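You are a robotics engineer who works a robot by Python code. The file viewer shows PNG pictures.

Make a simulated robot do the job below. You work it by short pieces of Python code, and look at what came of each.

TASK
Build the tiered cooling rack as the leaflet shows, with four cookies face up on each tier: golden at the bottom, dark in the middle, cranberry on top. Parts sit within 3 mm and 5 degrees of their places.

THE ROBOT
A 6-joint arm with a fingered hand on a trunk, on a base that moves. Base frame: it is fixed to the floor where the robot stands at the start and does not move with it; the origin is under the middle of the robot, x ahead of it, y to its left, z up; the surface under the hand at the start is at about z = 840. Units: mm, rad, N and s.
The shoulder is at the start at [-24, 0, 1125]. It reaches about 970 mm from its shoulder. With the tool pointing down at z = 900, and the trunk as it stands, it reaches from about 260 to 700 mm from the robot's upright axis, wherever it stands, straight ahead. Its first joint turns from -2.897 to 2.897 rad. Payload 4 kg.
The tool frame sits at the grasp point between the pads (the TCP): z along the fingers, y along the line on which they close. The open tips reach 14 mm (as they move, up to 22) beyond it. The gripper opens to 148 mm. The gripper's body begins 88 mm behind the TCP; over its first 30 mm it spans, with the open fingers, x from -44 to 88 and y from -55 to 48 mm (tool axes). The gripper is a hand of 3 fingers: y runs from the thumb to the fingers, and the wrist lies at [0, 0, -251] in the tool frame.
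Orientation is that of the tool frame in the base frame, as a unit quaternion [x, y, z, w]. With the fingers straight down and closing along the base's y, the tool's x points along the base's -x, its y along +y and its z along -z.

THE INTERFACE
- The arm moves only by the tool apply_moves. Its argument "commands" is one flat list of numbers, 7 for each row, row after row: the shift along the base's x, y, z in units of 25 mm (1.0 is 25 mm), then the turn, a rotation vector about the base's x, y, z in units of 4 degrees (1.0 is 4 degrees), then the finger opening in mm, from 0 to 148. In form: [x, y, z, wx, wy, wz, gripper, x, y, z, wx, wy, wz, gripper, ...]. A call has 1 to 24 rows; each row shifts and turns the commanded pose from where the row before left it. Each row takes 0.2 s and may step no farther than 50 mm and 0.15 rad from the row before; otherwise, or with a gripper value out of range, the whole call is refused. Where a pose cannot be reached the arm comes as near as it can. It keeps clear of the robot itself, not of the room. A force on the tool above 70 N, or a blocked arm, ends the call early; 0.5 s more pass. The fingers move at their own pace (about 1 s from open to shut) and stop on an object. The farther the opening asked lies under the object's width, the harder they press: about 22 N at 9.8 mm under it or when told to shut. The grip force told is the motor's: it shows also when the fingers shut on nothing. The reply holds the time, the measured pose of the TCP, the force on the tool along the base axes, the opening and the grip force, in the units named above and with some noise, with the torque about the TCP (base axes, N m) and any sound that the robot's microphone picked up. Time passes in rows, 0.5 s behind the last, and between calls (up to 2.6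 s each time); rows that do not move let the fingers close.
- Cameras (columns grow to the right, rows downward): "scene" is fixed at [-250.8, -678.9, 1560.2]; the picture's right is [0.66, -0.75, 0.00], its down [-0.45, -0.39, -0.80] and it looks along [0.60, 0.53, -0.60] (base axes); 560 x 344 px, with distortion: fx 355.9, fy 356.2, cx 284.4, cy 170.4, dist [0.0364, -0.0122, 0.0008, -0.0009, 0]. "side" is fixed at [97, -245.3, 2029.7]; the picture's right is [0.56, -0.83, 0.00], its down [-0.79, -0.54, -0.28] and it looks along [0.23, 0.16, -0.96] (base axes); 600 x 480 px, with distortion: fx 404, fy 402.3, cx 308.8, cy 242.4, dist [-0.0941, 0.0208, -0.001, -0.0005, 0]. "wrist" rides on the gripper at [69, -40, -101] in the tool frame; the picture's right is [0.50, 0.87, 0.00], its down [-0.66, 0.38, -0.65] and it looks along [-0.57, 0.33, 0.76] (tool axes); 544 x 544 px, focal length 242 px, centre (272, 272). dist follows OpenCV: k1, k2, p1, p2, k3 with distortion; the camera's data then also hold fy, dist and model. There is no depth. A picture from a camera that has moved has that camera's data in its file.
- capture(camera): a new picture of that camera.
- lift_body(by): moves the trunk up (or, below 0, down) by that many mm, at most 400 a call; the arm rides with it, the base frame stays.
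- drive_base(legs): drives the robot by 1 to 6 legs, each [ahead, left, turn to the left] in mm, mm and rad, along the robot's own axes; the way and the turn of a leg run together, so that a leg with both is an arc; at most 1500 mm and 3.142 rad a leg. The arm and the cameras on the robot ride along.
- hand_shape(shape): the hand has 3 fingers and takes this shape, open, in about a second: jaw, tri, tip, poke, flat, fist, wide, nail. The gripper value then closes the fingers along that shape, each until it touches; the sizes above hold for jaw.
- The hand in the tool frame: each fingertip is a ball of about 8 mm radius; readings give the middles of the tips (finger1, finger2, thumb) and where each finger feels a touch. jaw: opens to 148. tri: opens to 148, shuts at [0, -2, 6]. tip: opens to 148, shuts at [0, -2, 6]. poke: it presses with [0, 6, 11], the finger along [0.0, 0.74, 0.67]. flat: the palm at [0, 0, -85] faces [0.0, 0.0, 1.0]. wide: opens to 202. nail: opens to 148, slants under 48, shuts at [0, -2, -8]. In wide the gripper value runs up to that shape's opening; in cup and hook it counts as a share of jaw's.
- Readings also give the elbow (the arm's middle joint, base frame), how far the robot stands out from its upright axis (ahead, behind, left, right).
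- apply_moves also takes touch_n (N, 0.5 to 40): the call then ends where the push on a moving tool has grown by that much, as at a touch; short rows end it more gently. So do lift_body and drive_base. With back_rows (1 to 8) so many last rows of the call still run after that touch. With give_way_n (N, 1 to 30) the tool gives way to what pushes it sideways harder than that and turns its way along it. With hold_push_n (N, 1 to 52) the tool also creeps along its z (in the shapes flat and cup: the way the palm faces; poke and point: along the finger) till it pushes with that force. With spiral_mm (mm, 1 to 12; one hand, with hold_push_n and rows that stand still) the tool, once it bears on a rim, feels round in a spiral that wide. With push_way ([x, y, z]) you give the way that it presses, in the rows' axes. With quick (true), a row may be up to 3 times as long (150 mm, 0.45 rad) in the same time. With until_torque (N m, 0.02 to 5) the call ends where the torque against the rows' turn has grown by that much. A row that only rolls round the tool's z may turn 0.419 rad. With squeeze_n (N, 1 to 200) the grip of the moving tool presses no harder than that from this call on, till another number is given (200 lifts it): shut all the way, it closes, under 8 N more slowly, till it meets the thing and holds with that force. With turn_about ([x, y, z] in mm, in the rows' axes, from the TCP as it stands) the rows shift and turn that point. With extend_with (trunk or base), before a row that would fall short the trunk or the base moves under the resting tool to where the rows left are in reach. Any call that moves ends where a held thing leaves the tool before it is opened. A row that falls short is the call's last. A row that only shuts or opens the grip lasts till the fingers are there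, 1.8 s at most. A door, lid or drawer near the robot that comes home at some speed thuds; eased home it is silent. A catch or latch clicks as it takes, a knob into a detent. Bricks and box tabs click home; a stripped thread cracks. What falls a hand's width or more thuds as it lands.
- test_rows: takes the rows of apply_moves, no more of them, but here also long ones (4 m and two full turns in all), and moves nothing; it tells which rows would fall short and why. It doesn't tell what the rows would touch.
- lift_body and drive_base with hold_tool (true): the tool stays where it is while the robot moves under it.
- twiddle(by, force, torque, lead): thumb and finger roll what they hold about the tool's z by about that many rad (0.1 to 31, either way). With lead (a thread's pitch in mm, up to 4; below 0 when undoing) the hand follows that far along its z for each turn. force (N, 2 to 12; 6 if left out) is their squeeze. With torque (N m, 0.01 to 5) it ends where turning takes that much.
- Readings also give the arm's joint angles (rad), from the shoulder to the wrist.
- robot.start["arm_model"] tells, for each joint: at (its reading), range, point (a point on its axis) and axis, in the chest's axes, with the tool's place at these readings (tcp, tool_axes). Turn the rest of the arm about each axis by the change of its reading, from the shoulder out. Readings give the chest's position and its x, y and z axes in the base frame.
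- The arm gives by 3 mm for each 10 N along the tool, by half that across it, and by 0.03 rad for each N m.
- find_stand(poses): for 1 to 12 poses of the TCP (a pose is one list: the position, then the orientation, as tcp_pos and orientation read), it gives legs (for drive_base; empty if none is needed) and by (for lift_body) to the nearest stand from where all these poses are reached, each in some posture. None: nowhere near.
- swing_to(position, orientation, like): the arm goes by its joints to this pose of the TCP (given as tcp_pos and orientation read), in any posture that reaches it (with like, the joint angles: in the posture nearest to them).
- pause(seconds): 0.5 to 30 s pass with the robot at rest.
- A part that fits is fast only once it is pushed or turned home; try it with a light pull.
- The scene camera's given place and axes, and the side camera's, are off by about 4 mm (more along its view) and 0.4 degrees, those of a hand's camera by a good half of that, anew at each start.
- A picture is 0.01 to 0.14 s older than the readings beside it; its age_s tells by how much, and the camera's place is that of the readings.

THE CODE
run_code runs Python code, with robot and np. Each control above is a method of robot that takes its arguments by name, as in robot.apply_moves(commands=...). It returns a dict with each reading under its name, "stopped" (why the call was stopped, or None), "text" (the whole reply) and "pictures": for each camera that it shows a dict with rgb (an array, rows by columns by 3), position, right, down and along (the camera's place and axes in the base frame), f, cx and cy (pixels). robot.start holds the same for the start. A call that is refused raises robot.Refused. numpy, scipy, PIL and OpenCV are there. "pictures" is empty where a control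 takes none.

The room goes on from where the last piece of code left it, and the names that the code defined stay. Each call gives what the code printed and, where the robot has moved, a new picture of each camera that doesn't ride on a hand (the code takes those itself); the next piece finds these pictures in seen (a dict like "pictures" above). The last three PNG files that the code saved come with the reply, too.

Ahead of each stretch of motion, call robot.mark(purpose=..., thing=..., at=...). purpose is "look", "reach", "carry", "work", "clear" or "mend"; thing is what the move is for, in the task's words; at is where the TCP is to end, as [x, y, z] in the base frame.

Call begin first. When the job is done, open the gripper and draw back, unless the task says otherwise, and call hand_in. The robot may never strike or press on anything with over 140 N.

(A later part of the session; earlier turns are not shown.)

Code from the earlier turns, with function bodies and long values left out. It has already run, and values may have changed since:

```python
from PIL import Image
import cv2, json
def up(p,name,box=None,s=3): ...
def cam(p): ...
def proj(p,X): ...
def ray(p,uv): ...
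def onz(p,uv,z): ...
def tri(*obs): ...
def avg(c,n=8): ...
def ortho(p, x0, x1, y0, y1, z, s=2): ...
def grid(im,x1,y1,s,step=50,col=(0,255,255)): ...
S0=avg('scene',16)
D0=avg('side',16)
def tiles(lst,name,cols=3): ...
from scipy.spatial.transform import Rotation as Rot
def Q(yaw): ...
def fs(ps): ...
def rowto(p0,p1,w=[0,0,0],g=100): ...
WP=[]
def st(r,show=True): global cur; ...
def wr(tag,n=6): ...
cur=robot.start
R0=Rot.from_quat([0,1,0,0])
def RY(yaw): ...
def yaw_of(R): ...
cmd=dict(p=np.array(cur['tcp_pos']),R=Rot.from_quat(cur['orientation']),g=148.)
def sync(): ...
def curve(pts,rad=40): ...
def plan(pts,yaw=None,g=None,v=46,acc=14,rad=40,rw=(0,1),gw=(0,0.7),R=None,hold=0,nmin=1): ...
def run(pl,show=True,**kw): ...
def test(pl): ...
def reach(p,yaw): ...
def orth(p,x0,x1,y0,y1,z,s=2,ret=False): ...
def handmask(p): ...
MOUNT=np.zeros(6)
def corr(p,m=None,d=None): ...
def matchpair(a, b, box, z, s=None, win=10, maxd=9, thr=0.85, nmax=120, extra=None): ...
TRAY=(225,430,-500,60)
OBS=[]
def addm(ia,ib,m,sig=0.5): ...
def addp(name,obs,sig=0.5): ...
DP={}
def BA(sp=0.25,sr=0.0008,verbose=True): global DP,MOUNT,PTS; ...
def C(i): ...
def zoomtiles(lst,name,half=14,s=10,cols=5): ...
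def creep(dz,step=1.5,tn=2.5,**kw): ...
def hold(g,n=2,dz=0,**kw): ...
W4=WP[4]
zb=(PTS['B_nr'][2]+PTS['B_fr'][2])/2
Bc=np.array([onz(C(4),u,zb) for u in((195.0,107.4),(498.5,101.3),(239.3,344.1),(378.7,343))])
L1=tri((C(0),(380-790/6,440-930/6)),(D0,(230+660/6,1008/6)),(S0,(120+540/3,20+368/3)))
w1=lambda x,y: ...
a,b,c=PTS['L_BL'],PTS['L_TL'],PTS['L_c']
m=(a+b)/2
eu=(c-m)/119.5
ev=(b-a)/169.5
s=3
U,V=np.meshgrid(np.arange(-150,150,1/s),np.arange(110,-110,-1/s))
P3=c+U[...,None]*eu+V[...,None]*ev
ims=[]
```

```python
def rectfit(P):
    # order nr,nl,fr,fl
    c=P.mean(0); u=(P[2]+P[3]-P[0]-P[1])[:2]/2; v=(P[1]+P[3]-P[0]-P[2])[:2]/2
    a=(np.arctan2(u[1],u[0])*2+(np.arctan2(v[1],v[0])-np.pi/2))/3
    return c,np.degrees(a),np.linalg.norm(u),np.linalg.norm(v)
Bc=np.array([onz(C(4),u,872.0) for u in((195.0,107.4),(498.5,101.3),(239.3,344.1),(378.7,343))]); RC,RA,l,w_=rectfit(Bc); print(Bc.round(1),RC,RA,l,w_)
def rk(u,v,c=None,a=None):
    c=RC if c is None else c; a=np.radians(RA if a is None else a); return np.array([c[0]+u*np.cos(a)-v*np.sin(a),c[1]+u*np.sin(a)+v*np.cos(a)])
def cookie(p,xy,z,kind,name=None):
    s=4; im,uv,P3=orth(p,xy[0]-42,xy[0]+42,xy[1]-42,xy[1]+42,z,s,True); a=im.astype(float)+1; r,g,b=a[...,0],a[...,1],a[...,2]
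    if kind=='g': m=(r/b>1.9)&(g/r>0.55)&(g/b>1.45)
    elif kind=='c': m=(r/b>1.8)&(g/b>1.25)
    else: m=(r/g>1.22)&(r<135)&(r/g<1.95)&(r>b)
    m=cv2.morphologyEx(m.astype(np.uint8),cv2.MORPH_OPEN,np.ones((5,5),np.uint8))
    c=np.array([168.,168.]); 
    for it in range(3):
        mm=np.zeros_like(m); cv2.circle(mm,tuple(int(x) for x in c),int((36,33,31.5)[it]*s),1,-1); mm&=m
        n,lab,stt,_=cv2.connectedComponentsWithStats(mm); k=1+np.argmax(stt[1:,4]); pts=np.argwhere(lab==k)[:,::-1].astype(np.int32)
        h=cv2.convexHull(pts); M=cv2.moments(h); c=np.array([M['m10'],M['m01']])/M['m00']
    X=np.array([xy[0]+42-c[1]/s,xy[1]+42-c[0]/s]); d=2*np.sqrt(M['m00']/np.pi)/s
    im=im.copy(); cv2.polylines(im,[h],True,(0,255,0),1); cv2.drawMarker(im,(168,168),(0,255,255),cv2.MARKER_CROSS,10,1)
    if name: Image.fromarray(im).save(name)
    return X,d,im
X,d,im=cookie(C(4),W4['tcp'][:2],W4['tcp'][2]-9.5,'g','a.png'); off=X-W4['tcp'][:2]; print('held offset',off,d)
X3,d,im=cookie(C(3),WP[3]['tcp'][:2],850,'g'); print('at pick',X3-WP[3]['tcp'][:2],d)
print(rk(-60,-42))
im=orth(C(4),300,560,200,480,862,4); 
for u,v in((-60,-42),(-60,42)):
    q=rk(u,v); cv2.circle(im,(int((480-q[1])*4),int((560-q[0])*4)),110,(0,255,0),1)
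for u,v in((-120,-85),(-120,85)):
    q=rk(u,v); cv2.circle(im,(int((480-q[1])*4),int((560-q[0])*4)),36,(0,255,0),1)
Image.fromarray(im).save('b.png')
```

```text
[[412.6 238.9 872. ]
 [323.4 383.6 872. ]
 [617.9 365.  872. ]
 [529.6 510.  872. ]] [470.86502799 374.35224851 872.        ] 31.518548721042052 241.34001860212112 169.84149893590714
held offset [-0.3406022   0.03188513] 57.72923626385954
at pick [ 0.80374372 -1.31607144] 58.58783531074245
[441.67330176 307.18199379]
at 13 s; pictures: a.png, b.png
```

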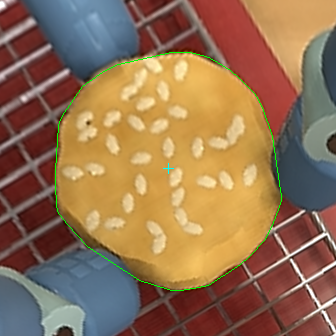

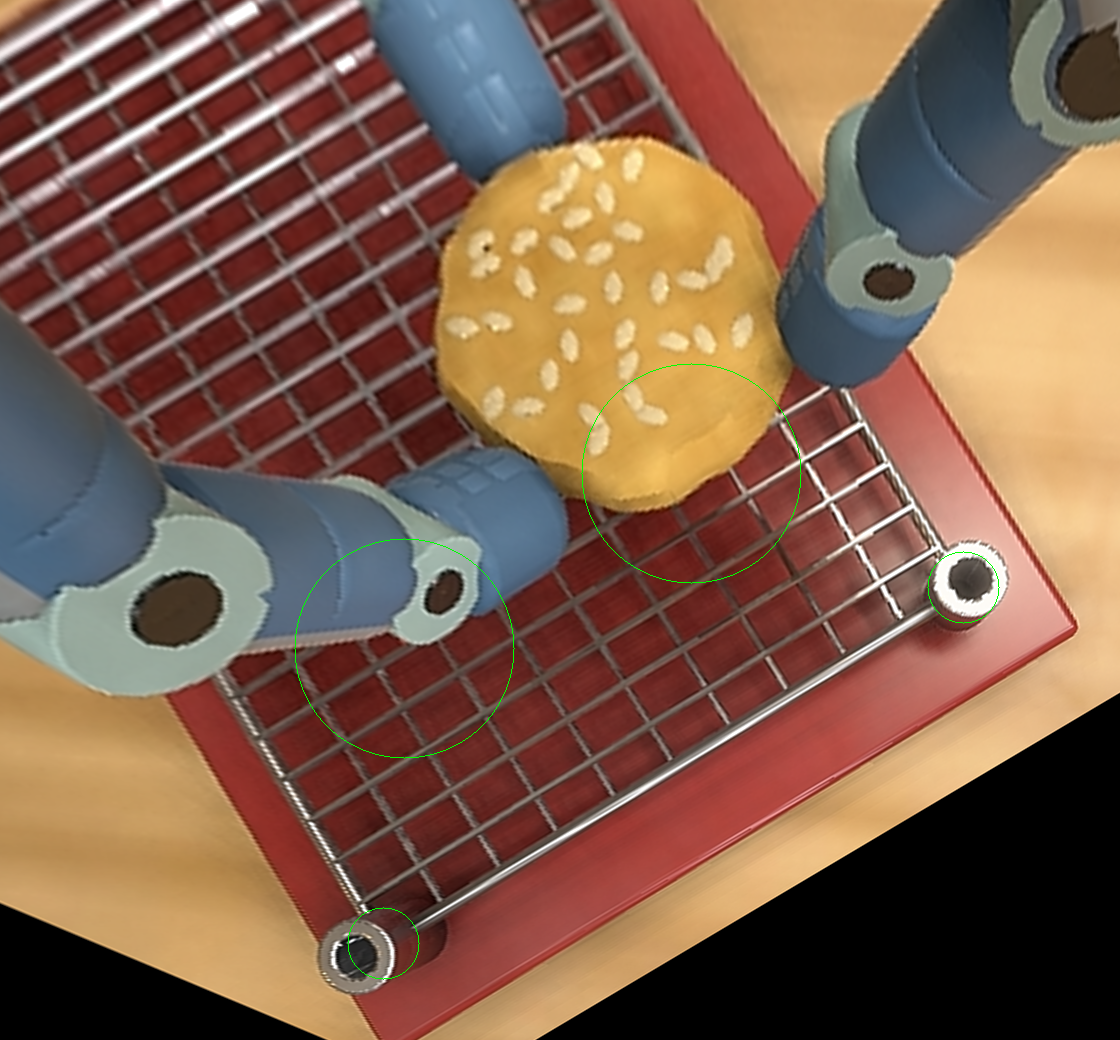

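```python
def creepto(xy,dz,step=1.5,tn=2.5,nc=2,yaw=None,**kw):
    # down by dz till a touch; the sideways error is taken out in the first rows
    n=int(np.ceil(abs(dz)/step)); e=np.zeros(2) if xy is None else np.array(xy)-np.array(cur['tcp_pos'][:2])
    rv=np.zeros(3) if yaw is None else np.degrees((RY(yaw)*Rot.from_quat(cur['orientation']).inv()).as_rotvec())
    rows=[[e[0]/nc/25*(i<nc),e[1]/nc/25*(i<nc),dz/n/25]+list(rv/4/nc*(i<nc))+[cmd['g']] for i in range(n)]
    p=cmd['p']+[e[0],e[1],dz]; R=Rot.from_rotvec(np.radians(rv))*cmd['R']
    r=run((rows,p.copy(),R,cmd['g']),touch_n=tn,**kw)
    if r['stopped'] and "row's line" in r['stopped']: cmd['p']=np.r_[p[:2],cur['tcp_pos'][2]]; cmd['R']=R
    return r
T=rk(-60,-42)-off
robot.mark(purpose='carry',thing='golden cookie',at=[T[0],T[1],878])
run(plan([np.r_[T,886]],hold=1))
W=wr('near P4'); W['held']=62
r=creepto(T,-14,tn=2)
up(avg('wrist',3),'w.png',s=2)
```

```text
t 14.5 p [442.5, 306.3, 885.7] ypr [ 0.69 -0.23  0.11] F [0.0, 0.0, -0.5] T [-0.03, 0.02, 0.0] w 52.5 g 5.8 stop None
['touch: [[23.9, 13.1, 5.3], [-25.0, 14.6, 5.2], [0.2, -26.4, 6.6]]']
t 16.2 p [441.4, 307.8, 878.8] ypr [ 0.69 -0.23  0.11] F [0.2, 1.1, -0.1] T [-0.01, 0.02, 0.02] w 52.8 g 6.0 stop stopped in row 6: the force on the tool changed by as much as was asked; the commanded pose now lies on the row's line, as far along as the tool got
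at 16 s; pictures: scene, side, w.png
```

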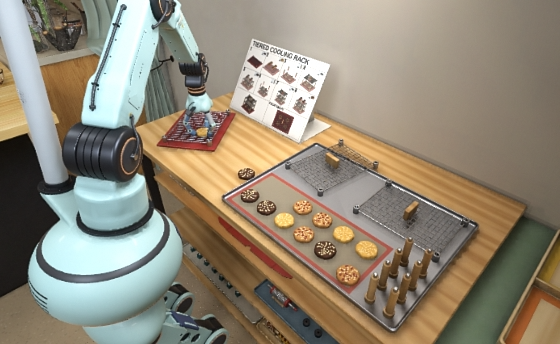

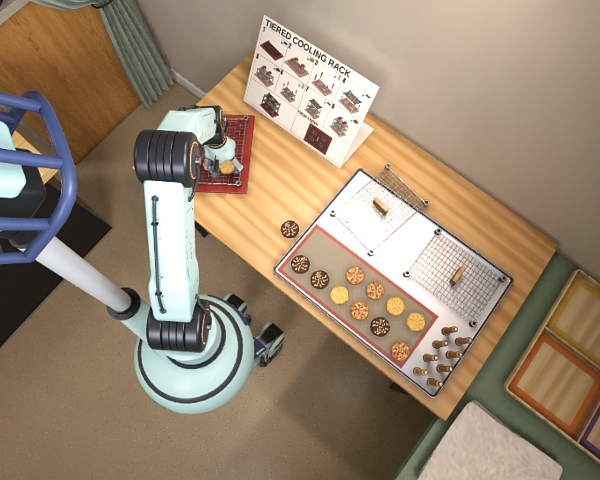

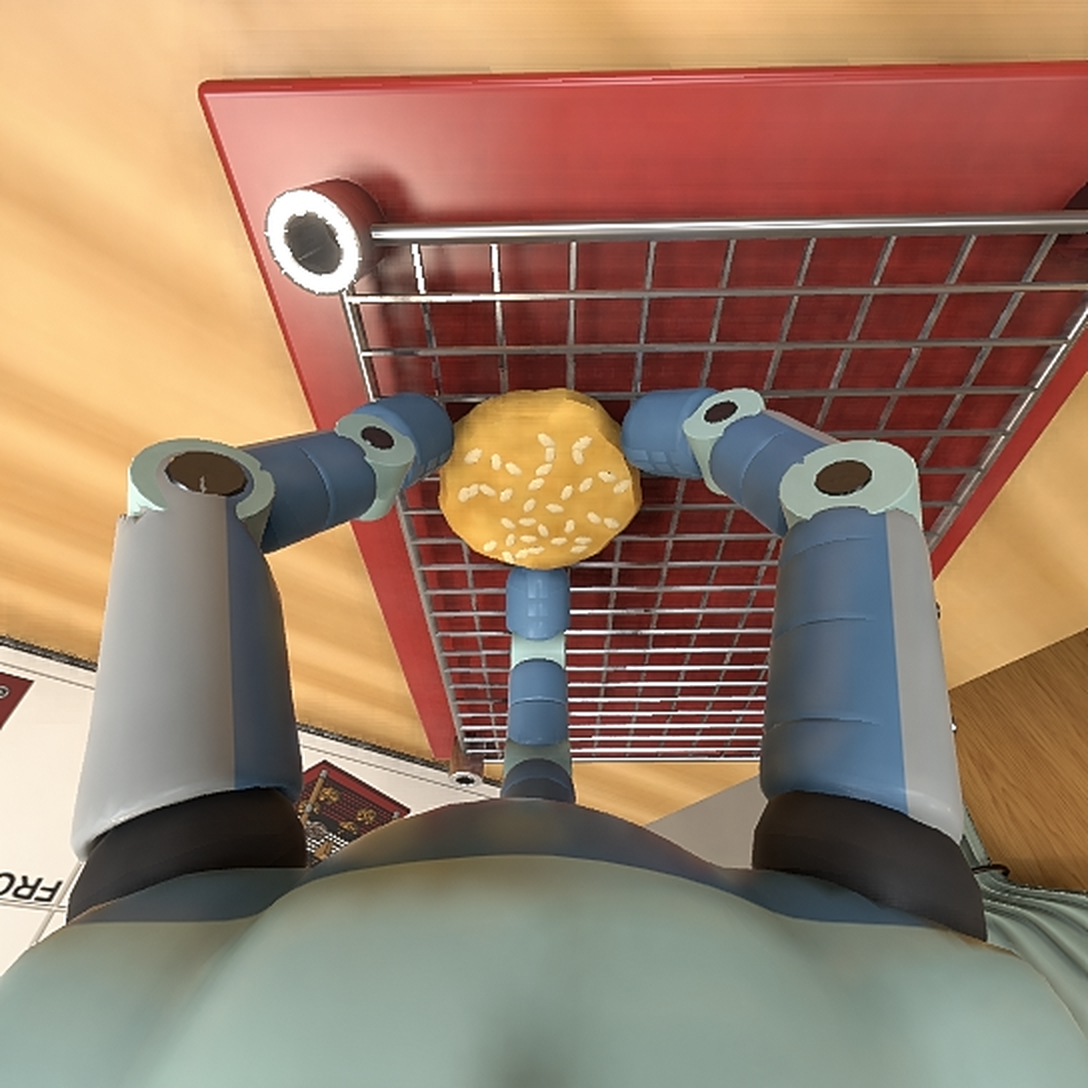

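```python
W=wr('at P4'); W['held']=62
robot.mark(purpose='clear',thing='golden cookie',at=[441,308,920])
hold(68,1,show=False)
for i in(2,):
    for xy,k in(((298,-217),'g'),((367,-370),'g')): print(cookie(C(i if xy[1]>-300 else 0),xy,850,k)[:2])
robot.mark(purpose='reach',thing='golden cookie',at=[301,-217,900])
p=cmd['p']
pl=plan([[p[0],p[1],935],[390,40,950],[301,-216,935],[301,-216,897]],yaw=25,g=70,rad=[40,120,35],rw=(0.1,0.9),hold=1); test(pl); r=run(pl)
W=wr('over g2'); up(W,'w.png',s=2)
```

```text
(array([ 300.73126694, -215.32282369]), np.float64(56.65261320002072))
(array([ 364.29270681, -367.72668271]), np.float64(58.22541740113364))
18 rows: every row is in reach
t 21.3 p [299.3, -217.6, 898.4] ypr [24.49 -0.09 -0.14] F [-0.1, -0.1, 0.9] T [-0.03, 0.02, 0.0] w 69.7 g 0.0 stop None
at 21 s; pictures: scene, side, w.png
```

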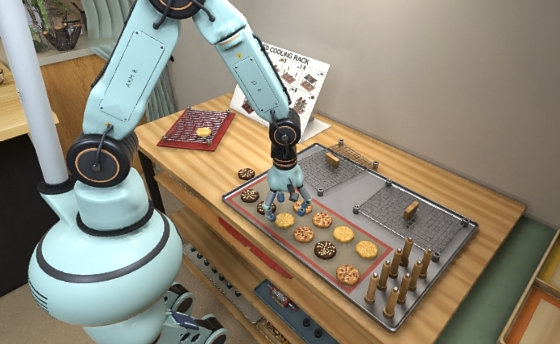

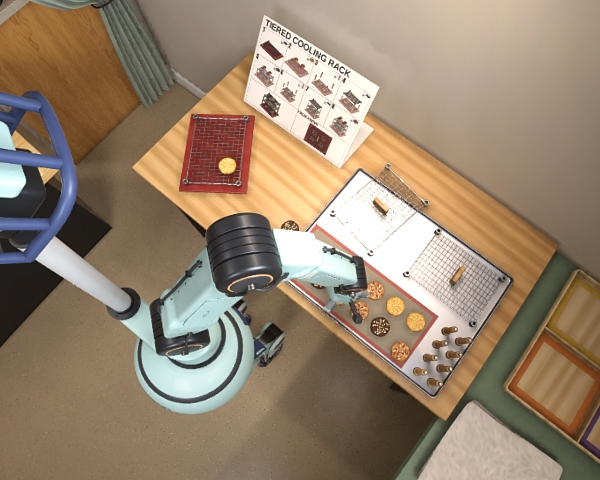

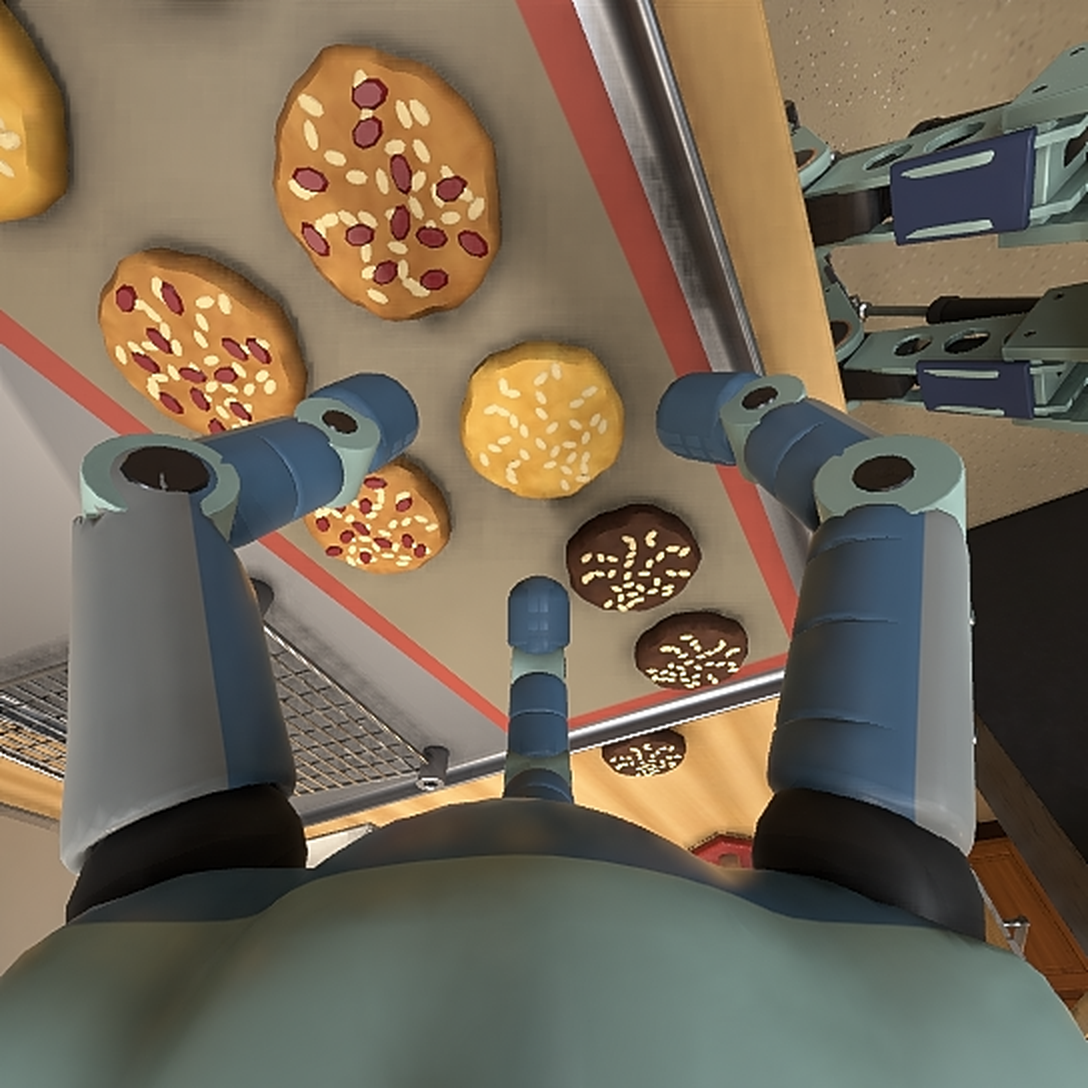

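```python
def notnear(pts,rad=45):
    def f(P3):
        m=np.ones(P3.shape[:2],bool)
        for q in pts: m&=np.hypot(P3[...,0]-q[0],P3[...,1]-q[1])>rad
        return m.astype(np.uint8)*255
    return f
for j in(2,3):
    m=matchpair(WP[j],WP[7],TRAY,855.5,s=3,win=5,maxd=5,extra=notnear([(381,-147)])); print(len(m)); addm(j,7,m)
m=matchpair(WP[0],WP[7],TRAY,855.5,extra=notnear([(381,-147)])); print(len(m)); addm(0,7,m)
addp('A_nl',[(7,(215.3,390.8))])
addp('B_nr',[(6,(157,120.8))]); addp('B_fr',[(6,(232.3,389.3))])
BA()
def rel(p):
    # commanded place that brings the measured TCP to p
    return cmd['p']+np.array(p,float)-np.array(cur['tcp_pos'])
X,d,im=cookie(C(-1),cur['tcp_pos'][:2],850,'g','a.png'); print(X,d)
```

```text
90
44
36
mount [1.84 2.46 2.1 ] [-0.267  0.035  0.054] sd [0.43 1.34 1.54 0.06 0.07 0.06] med px 0.03 444
A_nr [ 460.3 -222.5  865.3] [0.2 0.2 0.2 0.1]
A_nl [502.1 -57.3 864.6] [0.2 0.1 0.2 0.2]
A_fr [ 691.5 -279.5  868.8] [0.1 0.  0.1]
A_fl [ 733.4 -115.3  868.6] [0.2 0.1 0.1]
B_nr [413.7 240.6 871. ] [3.3 0.1 0.4 0.1]
B_fr [617.8 365.8 872.1] [0.2 0.2 0.2 0.1]
matNR [405.2 205.5 843.2] [0.  0.1 0.2]
L_BL [667.3 157.  860.9] [0.4 0.2 0.3]
L_TL [692.1 155.  906.9] [0.5 0.1]
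L_c [678.1 118.9 883.9] [0. 0.]
[ 300.34983271 -214.085463  ] 58.01250415113491
at 21 s; pictures: a.png
```

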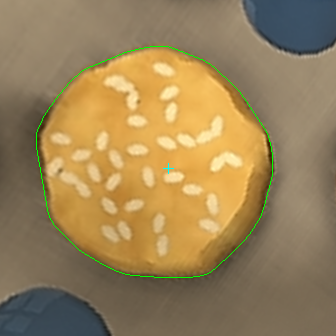

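```python
def pick_cookie(X,z,thing):
    robot.mark(purpose='reach',thing=thing,at=[float(X[0]),float(X[1]),z])
    q=rel([X[0],X[1],z]); run(plan([q+[0,0,16],q],rad=10,acc=10),show=True)
    r=hold(40,2,squeeze_n=6); return r
r=pick_cookie(X,860.3,'golden cookie')
ok=45<r['width']<60 and r.get('touch') is not None and all(t is not None for t in r['touch'])
print(ok)
if ok:
    T=rk(60,42); robot.mark(purpose='carry',thing='golden cookie',at=[T[0],T[1],879]); p=cmd['p']
    pl=plan([[p[0],p[1],925],[400,100,950],[T[0],T[1],935],[T[0],T[1],893]],rad=[45,120,35],hold=1); test(pl); r=run(pl)
    W=wr('over P1'); W['held']=62; up(W,'w.png',s=2)
```

```text
t 22.5 p [302.5, -214.3, 860.0] ypr [24.49 -0.06 -0.25] F [-1.0, 0.5, 0.6] T [0.0, 0.03, -0.02] w 69.7 g 0.0 stop None
t 23.7 p [302.4, -214.4, 859.9] ypr [24.49 -0.06 -0.25] F [0.3, -0.6, 0.3] T [0.01, 0.02, -0.01] w 52.2 g 6.2 stop None
['touch: [[25.9, 14.5, 6.9], [-23.0, 13.6, 5.9], [0.4, -27.3, 6.1]]']
True
21 rows: every row is in reach
t 28.1 p [498.7, 440.3, 895.4] ypr [ 2.482e+01 -1.100e-01 -2.000e-02] F [0.0, -0.4, -0.3] T [0.02, 0.03, 0.04] w 51.6 g 5.7 stop None
['touch: [[24.7, 14.2, 6.1], [-22.8, 13.1, 5.8], [1.6, -27.4, 6.0]]']
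at 28 s; pictures: scene, side, w.png
```

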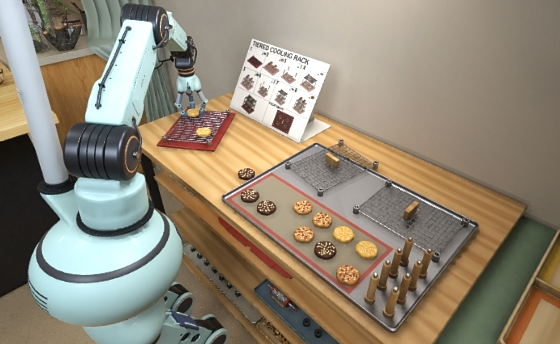

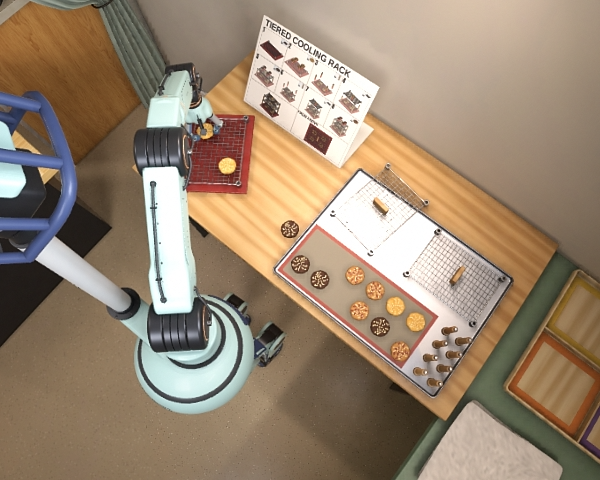

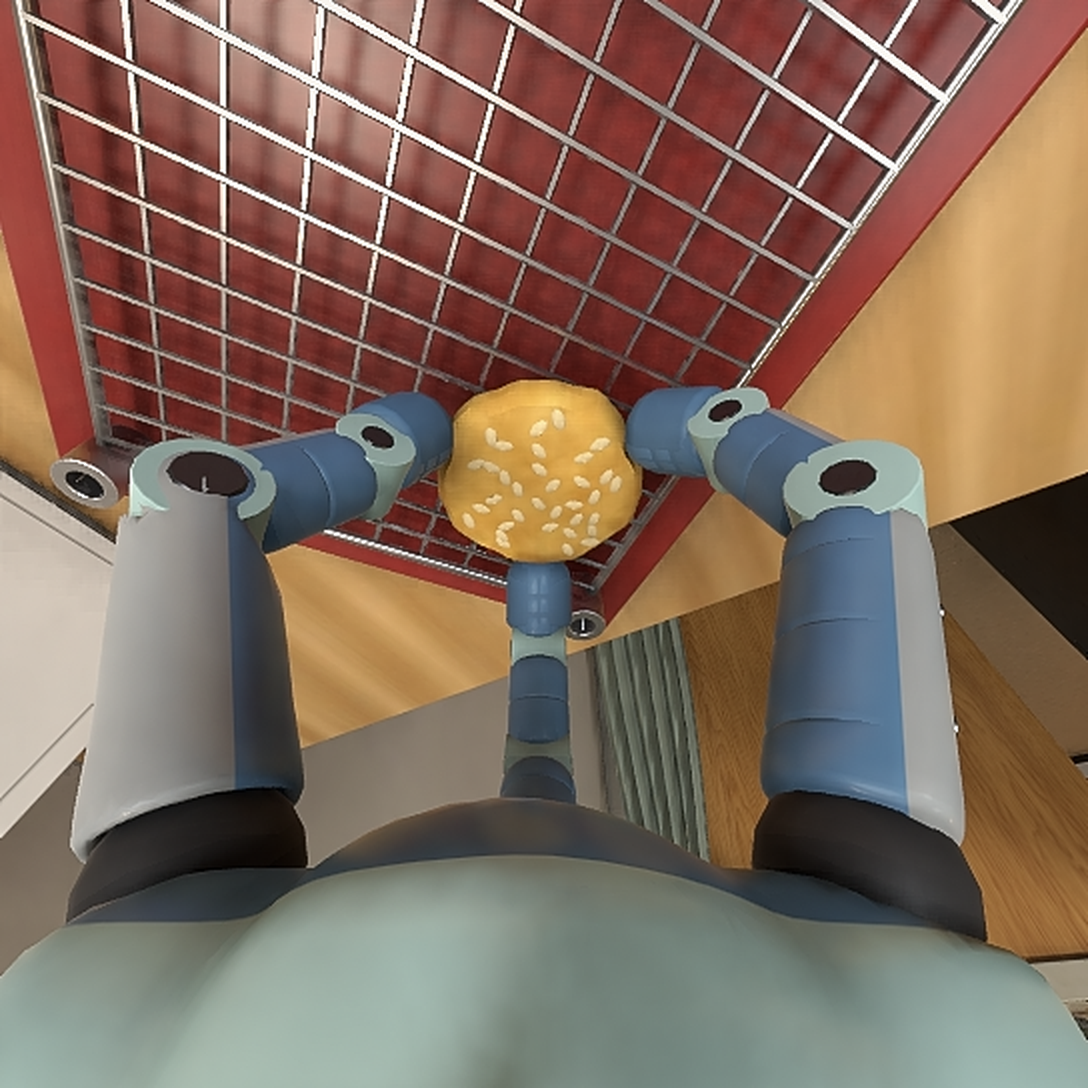

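```python
from scipy.ndimage import map_coordinates
def ring(p,xy,z,radii=(9.1,5.1),srch=4,s=10,arc=None,fitr=False):
    H=17; im,uv,P3=orth(p,xy[0]-H,xy[0]+H,xy[1]-H,xy[1]+H,z,s,True)
    f=cv2.GaussianBlur(np.sqrt(im.astype(np.float32)),(0,0),2.0)
    gx=np.stack([cv2.Sobel(f[...,k],cv2.CV_32F,1,0) for k in range(3)],-1); gy=np.stack([cv2.Sobel(f[...,k],cv2.CV_32F,0,1) for k in range(3)],-1)
    th=np.radians(np.arange(0,360,5)); c_,s_=np.cos(th),np.sin(th)
    def score(cx,cy,rs):
        t=0
        for r in rs:
            X=(cx+r*s*c_).astype(np.float32)[None]; Y=(cy+r*s*s_).astype(np.float32)[None]
            a=cv2.remap(gx,X,Y,cv2.INTER_LINEAR)[0]*c_[:,None]+cv2.remap(gy,X,Y,cv2.INTER_LINEAR)[0]*s_[:,None]
            t+=np.sqrt(np.linalg.norm(a,axis=1)+0.1).mean()
        return t
    best=max((score(H*s+dx,H*s+dy,radii),H*s+dx,H*s+dy) for dx in np.arange(-srch*s,srch*s+1,3) for dy in np.arange(-srch*s,srch*s+1,3))
    from scipy.optimize import minimize
    x0=np.r_[best[1:],np.array(radii)*s]
    if fitr: x=minimize(lambda x:-score(x[0],x[1],x[2:]/s),x0,method='Nelder-Mead',options=dict(initial_simplex=np.vstack([x0,x0+np.eye(len(x0))*2]))).x
    else: x=np.r_[minimize(lambda x:-score(x[0],x[1],radii),x0[:2],method='Nelder-Mead',options=dict(initial_simplex=np.vstack([x0[:2],x0[:2]+np.eye(2)*2]))).x,x0[2:]]
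    X=np.array([xy[0]+H-x[1]/s,xy[1]+H-x[0]/s,z]); im=im.copy()
    for r in x[2:]: cv2.circle(im,(int(x[0]*8),int(x[1]*8)),int(r*8),(0,255,0),1,cv2.LINE_AA,3)
    return X,proj(p,X),x[2:]/s,im
def sheet(ims,name,cols=4):
    ims=list(ims)
    while len(ims)%cols: ims.append(np.zeros_like(ims[0]))
    Image.fromarray(np.vstack([np.hstack(ims[i:i+cols]) for i in range(0,len(ims),cols)])).save(name)
BN=['B_nr','B_nl','B_fr','B_fl']; ims=[]; res={}
for i,k in((4,0),(4,1),(4,2),(4,3),(5,0),(6,0),(5,2),(6,2),(8,2),(8,3)):
    X,u,rr,im=ring(C(i),Bc[k],872,fitr=k<2 or i==8); print(i,BN[k],X.round(1),u.round(1),rr.round(2)); ims.append(im); res[i,k]=u
sheet(ims,'a.png')
X,d,im=cookie(C(-1),cur['tcp_pos'][:2],cur['tcp_pos'][2]-9.8,'g','b.png'); off=X-cur['tcp_pos'][:2]; print(off,d)
```

```text
4 B_nr [412.8 239.9 872. ] [195.  108.4] [9.03 5.04]
4 B_nl [323.7 384.8 872. ] [497.9 102.5] [9.05 4.97]
4 B_fr [618. 366. 872.] [239.5 344. ] [9.1 5.1]
4 B_fl [528.6 510.6 872. ] [379.  342.4] [9.1 5.1]
5 B_nr [411.9 240.3 872. ] [164.7 118.9] [8.97 5.05]
6 B_nr [414.2 241.1 872. ] [156.9 122.9] [8.94 5.05]
5 B_fr [617.4 366.9 872. ] [234.5 383.7] [9.1 5.1]
6 B_fr [619.1 366.9 872. ] [232.7 389.9] [9.1 5.1]
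8 B_fr [618.7 365.1 872. ] [ 42.4 242.3] [9.22 4.8 ]
8 B_fl [529.1 511.  872. ] [291.5 313. ] [9.26 4.76]
[-0.25647588 -2.09990251] 57.84903801842785
at 28 s; pictures: a.png, b.png
```

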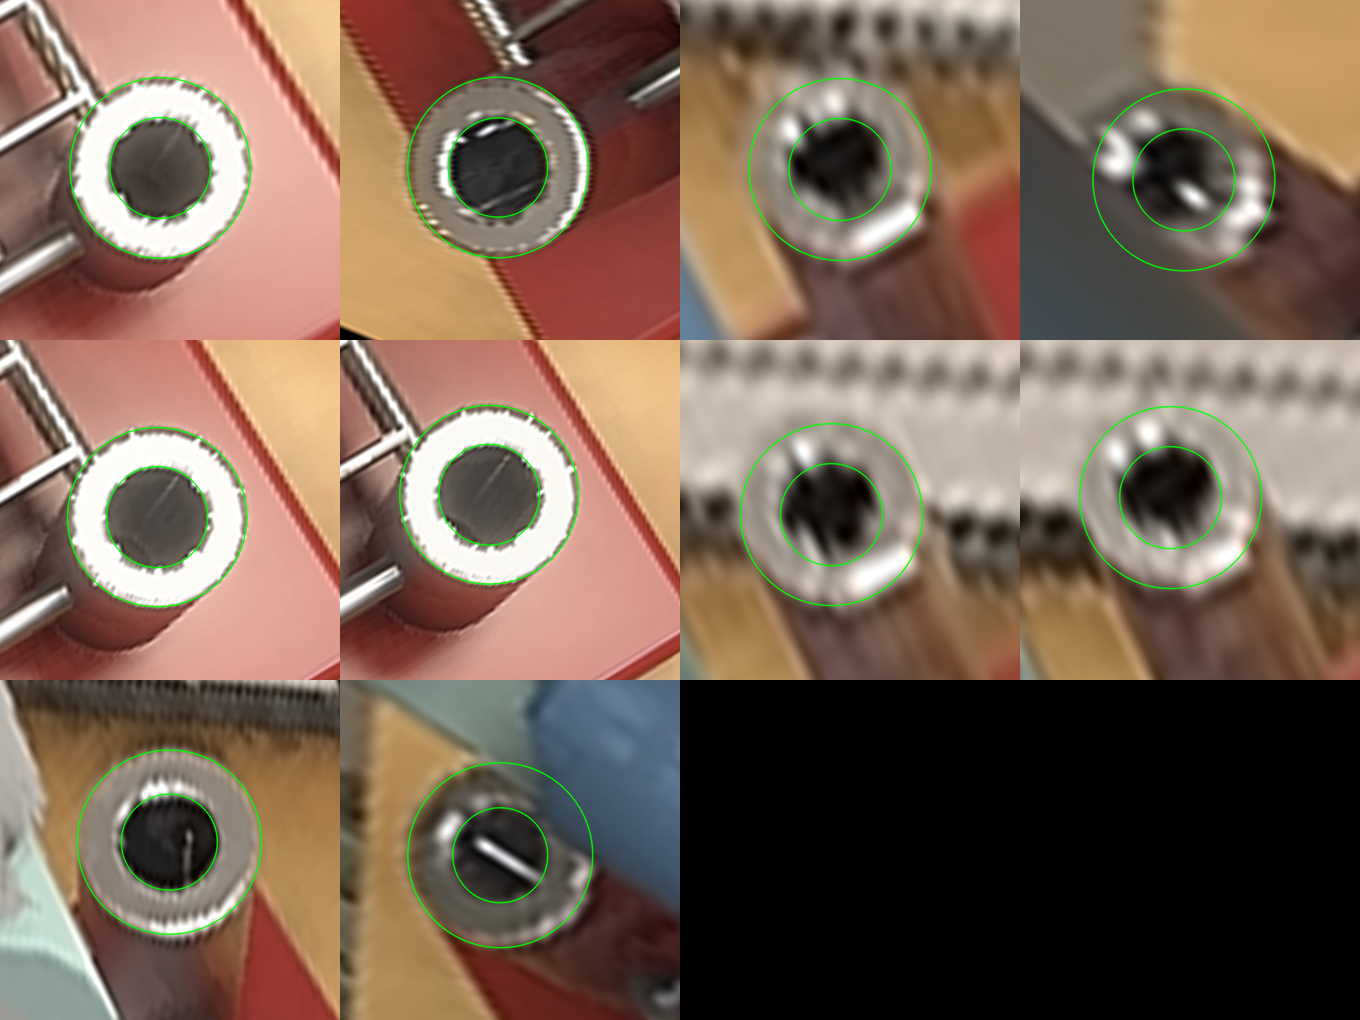

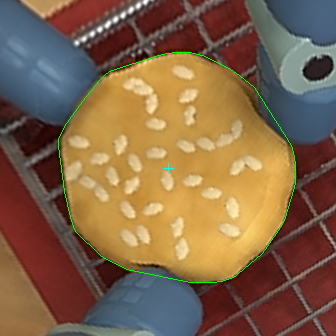

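```python
def setp(name,i,u,sig=0.35):
    i=i%len(WP)
    for o in OBS:
        if o.get('name')==name: o['obs']=[(j,v) for j,v in o['obs'] if j!=i]+[(i,np.array(u,float))]; return
    OBS.append(dict(name=name,obs=[(i,np.array(u,float))],sig=sig))
for (i,k),u in res.items(): setp(BN[k],i,u)
BA(verbose=True); print({i:np.r_[d[:3],np.degrees(d[3:])].round(2) for i,d in DP.items()})
zb=np.mean([PTS[n][2] for n in('B_nr','B_fr','B_fl')])
Bc=np.array([np.r_[PTS[n][:2],zb] if n in PTS else onz(C(4),res[4,1],zb) for n in BN]); RC,RA,l,w_=rectfit(Bc); print(Bc.round(1),RC,RA,l,w_)
X,d,im=cookie(C(-1),cur['tcp_pos'][:2],cur['tcp_pos'][2]-9.8,'g'); off=X-cur['tcp_pos'][:2]; print(off)
def set_cookie(T,ztouch,thing):
    robot.mark(purpose='carry',thing=thing,at=[float(T[0]),float(T[1]),ztouch])
    run(plan([rel([T[0],T[1],ztouch+5])],acc=8,hold=1))
    return creepto(T,-10,tn=2)
r=set_cookie(rk(60,42)-off,879,'golden cookie')
W=wr('at P1'); W['held']=62; X,d,im=cookie(C(-1),cur['tcp_pos'][:2],cur['tcp_pos'][2]-9.8,'g'); print('cookie at',X,'want',rk(60,42))
up(W,'w.png',s=1.5)
```

```text
mount [1.66 2.49 2.14] [-0.265  0.084  0.035] sd [0.41 1.33 1.53 0.06 0.06 0.05] med px 0.03 445
A_nr [ 460.4 -222.4  865.3] [0.2 0.2 0.2 0.1]
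A_nl [502.1 -57.2 864.5] [0.2 0.1 0.2 0.2]
A_fr [ 691.5 -279.2  868.8] [0.1 0.  0.1]
A_fl [ 733.1 -115.   868.7] [0.2 0.1 0.1]
B_nr [412.7 239.9 871.5] [0.1 0.2 0.3 0.4 6.2]
B_fr [616.3 365.5 873.3] [0.2 0.5 0.2 0.6 0.2 0.3]
matNR [405.1 205.5 843.3] [0.1 0.1 0.3]
L_BL [667.  157.3 861. ] [0.3 0.2 0.3]
L_TL [691.8 155.2 906.9] [0.5 0.1]
L_c [677.7 119.  884. ] [0. 0.]
B_fl [529.1 511.7 871.4] [0.1 0. ]
{0: array([-0.14,  0.12,  0.18,  0.01,  0.  ,  0.03]), 1: array([ 0.18, -0.03, -0.18,  0.03, -0.01, -0.04]), 2: array([-0.07,  0.07, -0.26,  0.02,  0.03,  0.07]), 3: array([ 0.03, -0.05,  0.09, -0.02,  0.01, -0.01]), 4: array([-0.09,  0.09,  0.12,  0.  , -0.02,  0.  ]), 5: array([ 0.3 , -0.1 ,  0.13, -0.  , -0.03, -0.01]), 6: array([-0.03, -0.13, -0.02, -0.01,  0.  , -0.02]), 7: array([-0.03, -0.08,  0.11, -0.02, -0.01, -0.04]), 8: array([-0.14,  0.12, -0.16,  0.01,  0.03,  0.01])}
[[412.7 239.9 872. ]
 [323.6 384.8 872. ]
 [616.3 365.5 872. ]
 [529.1 511.7 872. ]] [470.43479361 375.4621327  872.04138234] 31.52753053456725 240.4119225160382 170.14089857264477
[-0.47114677 -2.06926802]
t 29.0 p [502.7, 445.5, 883.0] ypr [ 2.482e+01 -1.100e-01 -2.000e-02] F [0.7, -0.4, 0.2] T [-0.02, -0.01, 0.02] w 51.6 g 6.0 stop None
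['touch: [[24.6, 13.8, 5.3], [-23.1, 12.4, 7.0], [1.0, -28.1, 5.5]]']
t 30.4 p [499.4, 444.5, 880.3] ypr [24.82 -0.25  0.06] F [-1.3, 0.6, 0.2] T [0.01, 0.01, 0.01] w 51.7 g 6.4 stop stopped in row 5: the force on the tool changed by as much as was asked; the commanded pose now lies on the row's line, as far along as the tool got
cookie at [497.59666487 442.45421485] want [499.61598972 442.63696276]
at 30 s; pictures: scene, side, w.png
```

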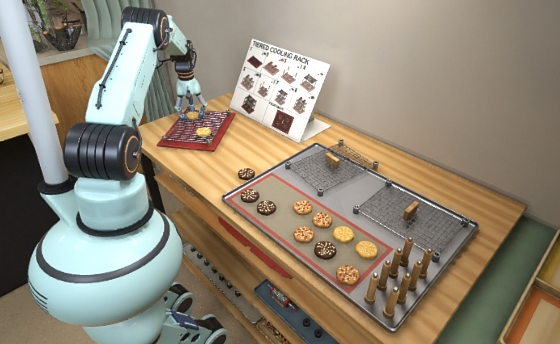

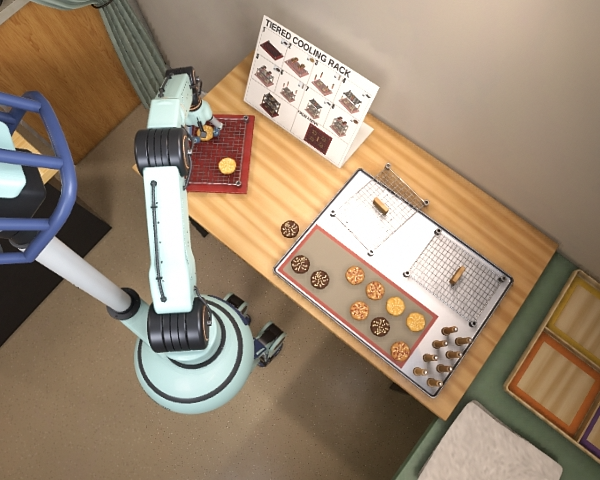

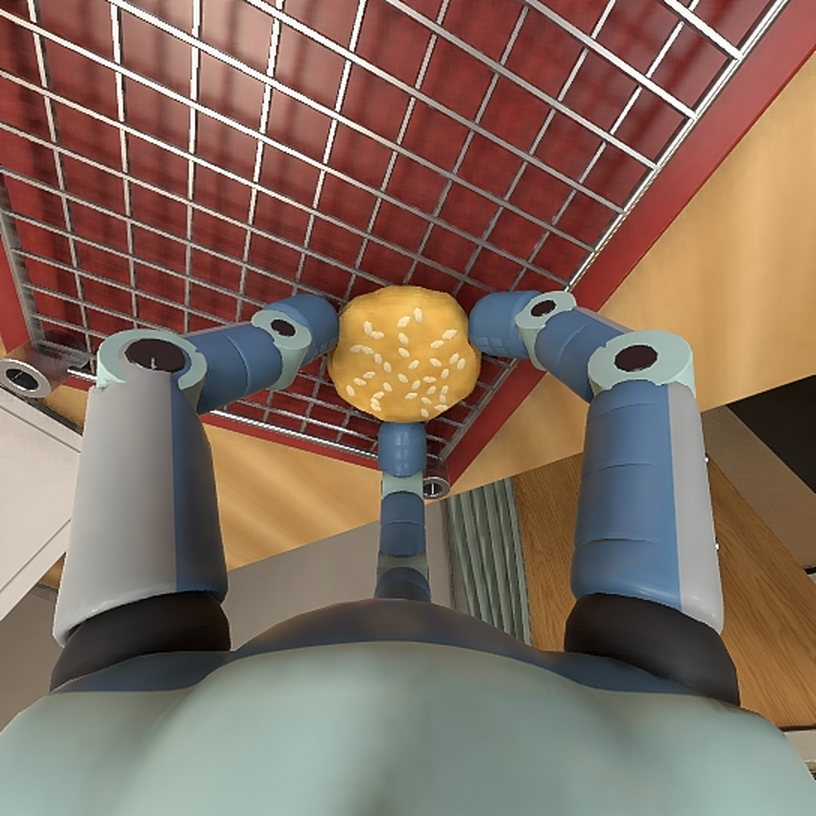

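```python
CA=np.array([[0.5,0.866,0],[-0.6547,0.378,-0.6547],[-0.5669,0.3273,0.7559]]); 
Rw=np.array([WP[0][k] for k in('right','down','along')]); CA=Rw@R0.as_matrix(); print(CA.round(4))
def camtool(p):
    Rw=np.array([p[k] for k in('right','down','along')]); Rt=Rot.from_matrix(Rw.T@CA)
    return np.array(p['position'])-Rt.apply([69.28,-40,-101]),Rt
for i,p in enumerate(WP):
    t,Rt=camtool(p); print(i,p['tag'],t.round(1),(t-p['tcp']).round(1),(Rt*R0.inv()).as_euler('ZYX',degrees=True).round(2),(Rot.from_quat(p['q'])*R0.inv()).as_euler('ZYX',degrees=True).round(2))
for k in range(3): print(camtool(robot.capture(camera='wrist')['pictures']['wrist'])[0].round(2))
for i in(8,9):
    for k in(2,3): print(i,k,ring(C(i),Bc[k],872,radii=(9.05,5.0))[0].round(1))
print(cur['text'])
```

```text
[[ 0.5002  0.866   0.    ]
 [-0.6546  0.378  -0.6547]
 [-0.5669  0.3275  0.7559]]
0 start [ 326.3 -113.1 1173.8] [-0.6 -1.3 -0.4] [-0.  0. -0.] [0. 0. 0.]
1 after drive [ 341.8  -91.  1174.7] [-0.6 -0.1 -0.2] [-2.05  0.08 -0.13] [-2.06  0.    0.  ]
2 over g1 [ 379.7 -152.7  924.9] [0.  0.  0.7] [-34.92   0.26  -0.  ] [-3.48e+01  1.10e-01 -3.00e-02]
3 at g1 [ 380.9 -147.3  860.4] [-0.3 -0.8  0.7] [-34.72   0.24   0.  ] [-34.8    0.14   0.08]
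4 over rack P4 [439.7 304.1 935.4] [-1.  -0.2 -0.1] [ 0.67 -0.15  0.13] [ 0.69 -0.23  0.11]
5 near P4 [441.1 306.2 886.5] [-1.4 -0.1  0.8] [ 0.75 -0.12  0.04] [ 0.69 -0.23  0.11]
6 at P4 [442.8 307.7 880. ] [ 1.4 -0.1  1.2] [ 0.71 -0.06  0.13] [ 0.69 -0.23  0.11]
7 over g2 [ 299.9 -216.7  898.7] [0.6 0.9 0.3] [24.56 -0.1  -0.15] [24.49 -0.09 -0.14]
8 over P1 [499.9 439.1 895.3] [ 1.2 -1.2 -0.1] [24.89 -0.09 -0.1 ] [ 2.482e+01 -1.100e-01 -2.000e-02]
9 at P1 [498.9 443.6 879.7] [-0.5 -0.9 -0.6] [24.8  -0.07 -0.1 ] [24.82 -0.25  0.06]
[498.89 443.56 879.71]
[498.89 443.56 879.71]
[498.89 443.56 879.71]
8 2 [618.2 365.4 872. ]
8 3 [528.7 511.  872. ]
9 2 [617.1 365.5 872. ]
9 3 [528.6 509.8 872. ]
time_s: 30.4
tcp_pos: [499.4, 444.5, 880.3]
orientation: [-0.215, 0.977, 0.001, 0.002]
contact_force: [-1.3, 0.6, 0.2]
wrist_torque: [0.01, 0.01, 0.01]
width: 51.7
gripper_force: 6.4
shape: jaw
fingertips: [[29.3, 17.3, 3.9], [-29.0, 15.6, 5.9], [0.1, -32.2, 5.9]]
touch: [[25.2, 14.2, 6.3], [-23.5, 12.3, 7.2], [1.4, -27.9, 6.1]]
joint angles: [-0.726, 0.92, 0.0, 1.134, -0.106, 0.988, -1.262]
elbow: [266.6, 237.8, 1284.0]
joints allow a turn about the tool's z of: [4.189, -1.745]
trunk travel left (down, up): [-275.0, 42.0]
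robot x, y, heading: [18.9, 28.3, -0.035]
stands out: [521.0, 278.0, 492.0, 260.0]
chest position: [-34.2, 36.1, 1129.8]
chest axes: [[0.9906, -0.0365, -0.1322], [0.0368, 0.9993, 0.0], [0.1321, -0.0049, 0.9912]]
stops so far: 1
stopped in row 5: the force on the tool changed by as much as was asked; the commanded pose now lies on the row's line, as far along as the tool got
at 30 s; pictures: none, as the robot has not moved
```

```python
HIST=[np.array(h) for h in([0.05,-1.05],[0.05,-1.05],[-0.8,.2],[-.2,-.9],[.2,-.9],[-1.4,-1.15],[.45,-1.8],[-.75,-1.8],[1.25,-.4],[.3,-1.05])]; HZ=[0.,-0.6]; HY=[-0.27]*4
def OFF(): return np.r_[np.mean(HIST[-14:],0),np.mean(HZ[-10:])]
def est(): return cmd['p']+OFF()
def rel(p): return np.array(p,float)-OFF()
def run(pl,show=True,free=True,**kw):
    global HIST,HZ
    rows,p,R,g=pl; p=np.array(p,float); p0=cmd['p'].copy()
    for i in range(0,len(rows),24):
        r=st(robot.apply_moves(commands=[float(x) for row in rows[i:i+24] for x in row],**kw),show)
        if r['stopped']:
            if "row's line" in r['stopped']:
                # vertical last rows: x, y stay known
                cmd.update(p=np.r_[p[:2],r['tcp_pos'][2]],R=R,g=g); HZ=[0.]
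            else: sync(); cmd['g']=g; HIST=[np.zeros(2)]; HZ=[0.]
            return r
    cmd.update(p=p,R=R,g=g)
    if free and np.linalg.norm(p-p0)>2:
        d=np.array(r['tcp_pos'])-p; HIST.append(d[:2]); HZ.append(d[2])
        if show: print('   reading-est',(np.array(r['tcp_pos'])-est()).round(1))
    extra=[l for l in r['text'].split('\n') if any(k in l for k in('sound','short','touch','heard','click'))]
    if extra and show: print('  ',extra)
    return r
def wr(tag,n=6,held=None):
    p=avg('wrist',n); t,Rt=camtool(p); e=(t+np.array(cur['tcp_pos'])+1.5*est())/3.5
    p['raw']=np.array(p['position']); p['position']=p['raw']+e-t
    p.update(tag=tag,tcp=e,Rt=Rt,q=Rt.as_quat(),width=cur['width'],tips=np.array(cur['fingertips']),held=held); WP.append(p); return p
fix={2:(379.75,-152.6,924.6),3:(381.15,-147.2,860.1),4:(440.6,303.6,935.5),5:(441.9,306.2,886.2),6:(441.8,307.3,879.4),7:(300.2,-217.1,898.3),8:(499.6,440.1,895.1),9:(499,444.1,880)}
for i,p in enumerate(WP):
    t,Rt=camtool(p); e=np.array(fix[i]) if i in fix else (t+p['tcp'])/2
    p['raw']=np.array(p['position']); p['position']=p['raw']+e-t; p.update(tcp=e,Rt=Rt)
def creep(dz,step=1.5,tn=2.5,**kw):
    n=int(np.ceil(abs(dz)/step)); rows=[[0,0,dz/n/25,0,0,0,cmd['g']]]*n
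    return run((rows,cmd['p']+[0,0,dz],cmd['R'],cmd['g']),touch_n=tn,**kw)
BA(sp=0.5,verbose=False); print(MOUNT[:3].round(2),np.degrees(MOUNT[3:]).round(2),{n:PTS[n].round(1) for n in PTS if n[0]=='B'})
robot.mark(purpose='carry',thing='golden cookie',at=[500.5,443.6,879.5])
run(([[1.5/25,-0.5/25,-0.3/25,0,0,0,40],[0]*6+[40],[0]*6+[68]],cmd['p']+[1.5,-0.5,-0.3],cmd['R'],68.))
robot.mark(purpose='reach',thing='golden cookie',at=[364,-367,897])
p=cmd['p']
pl=plan([[p[0],p[1],935],[430,0,950],rel([364,-367,935]),rel([364,-367,897])],yaw=-35,g=70,rad=[40,150,35],rw=(0.1,0.9),hold=1); test(pl); r=run(pl)
W=wr('over g3'); up(W,'w.png',s=2)
```

```text
[1.86 2.44 2.06] [-0.23  0.05  0.04] {'B_nr': array([413.2, 240. , 871.4]), 'B_fr': array([617.5, 366.1, 872. ]), 'B_fl': array([528.6, 511.3, 871.8])}
t 32.1 p [501.1, 443.1, 879.4] ypr [ 2.482e+01 -1.100e-01 -2.000e-02] F [0.9, -0.3, 1.8] T [-0.02, 0.07, 0.0] w 72.7 g 0.0 stop None
   ['touch: [[39.8, 22.8, 14.5], -, -]']
24 rows: every row is in reach
t 37.1 p [364.3, -366.3, 896.7] ypr [-35.28  -0.4   -0.11] F [0.6, 0.1, -0.2] T [0.01, 0.0, 0.02] w 68.8 g 0.0 stop None
   reading-est [ 0.3  0.6 -0.2]
at 37 s; pictures: scene, side, w.png
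```

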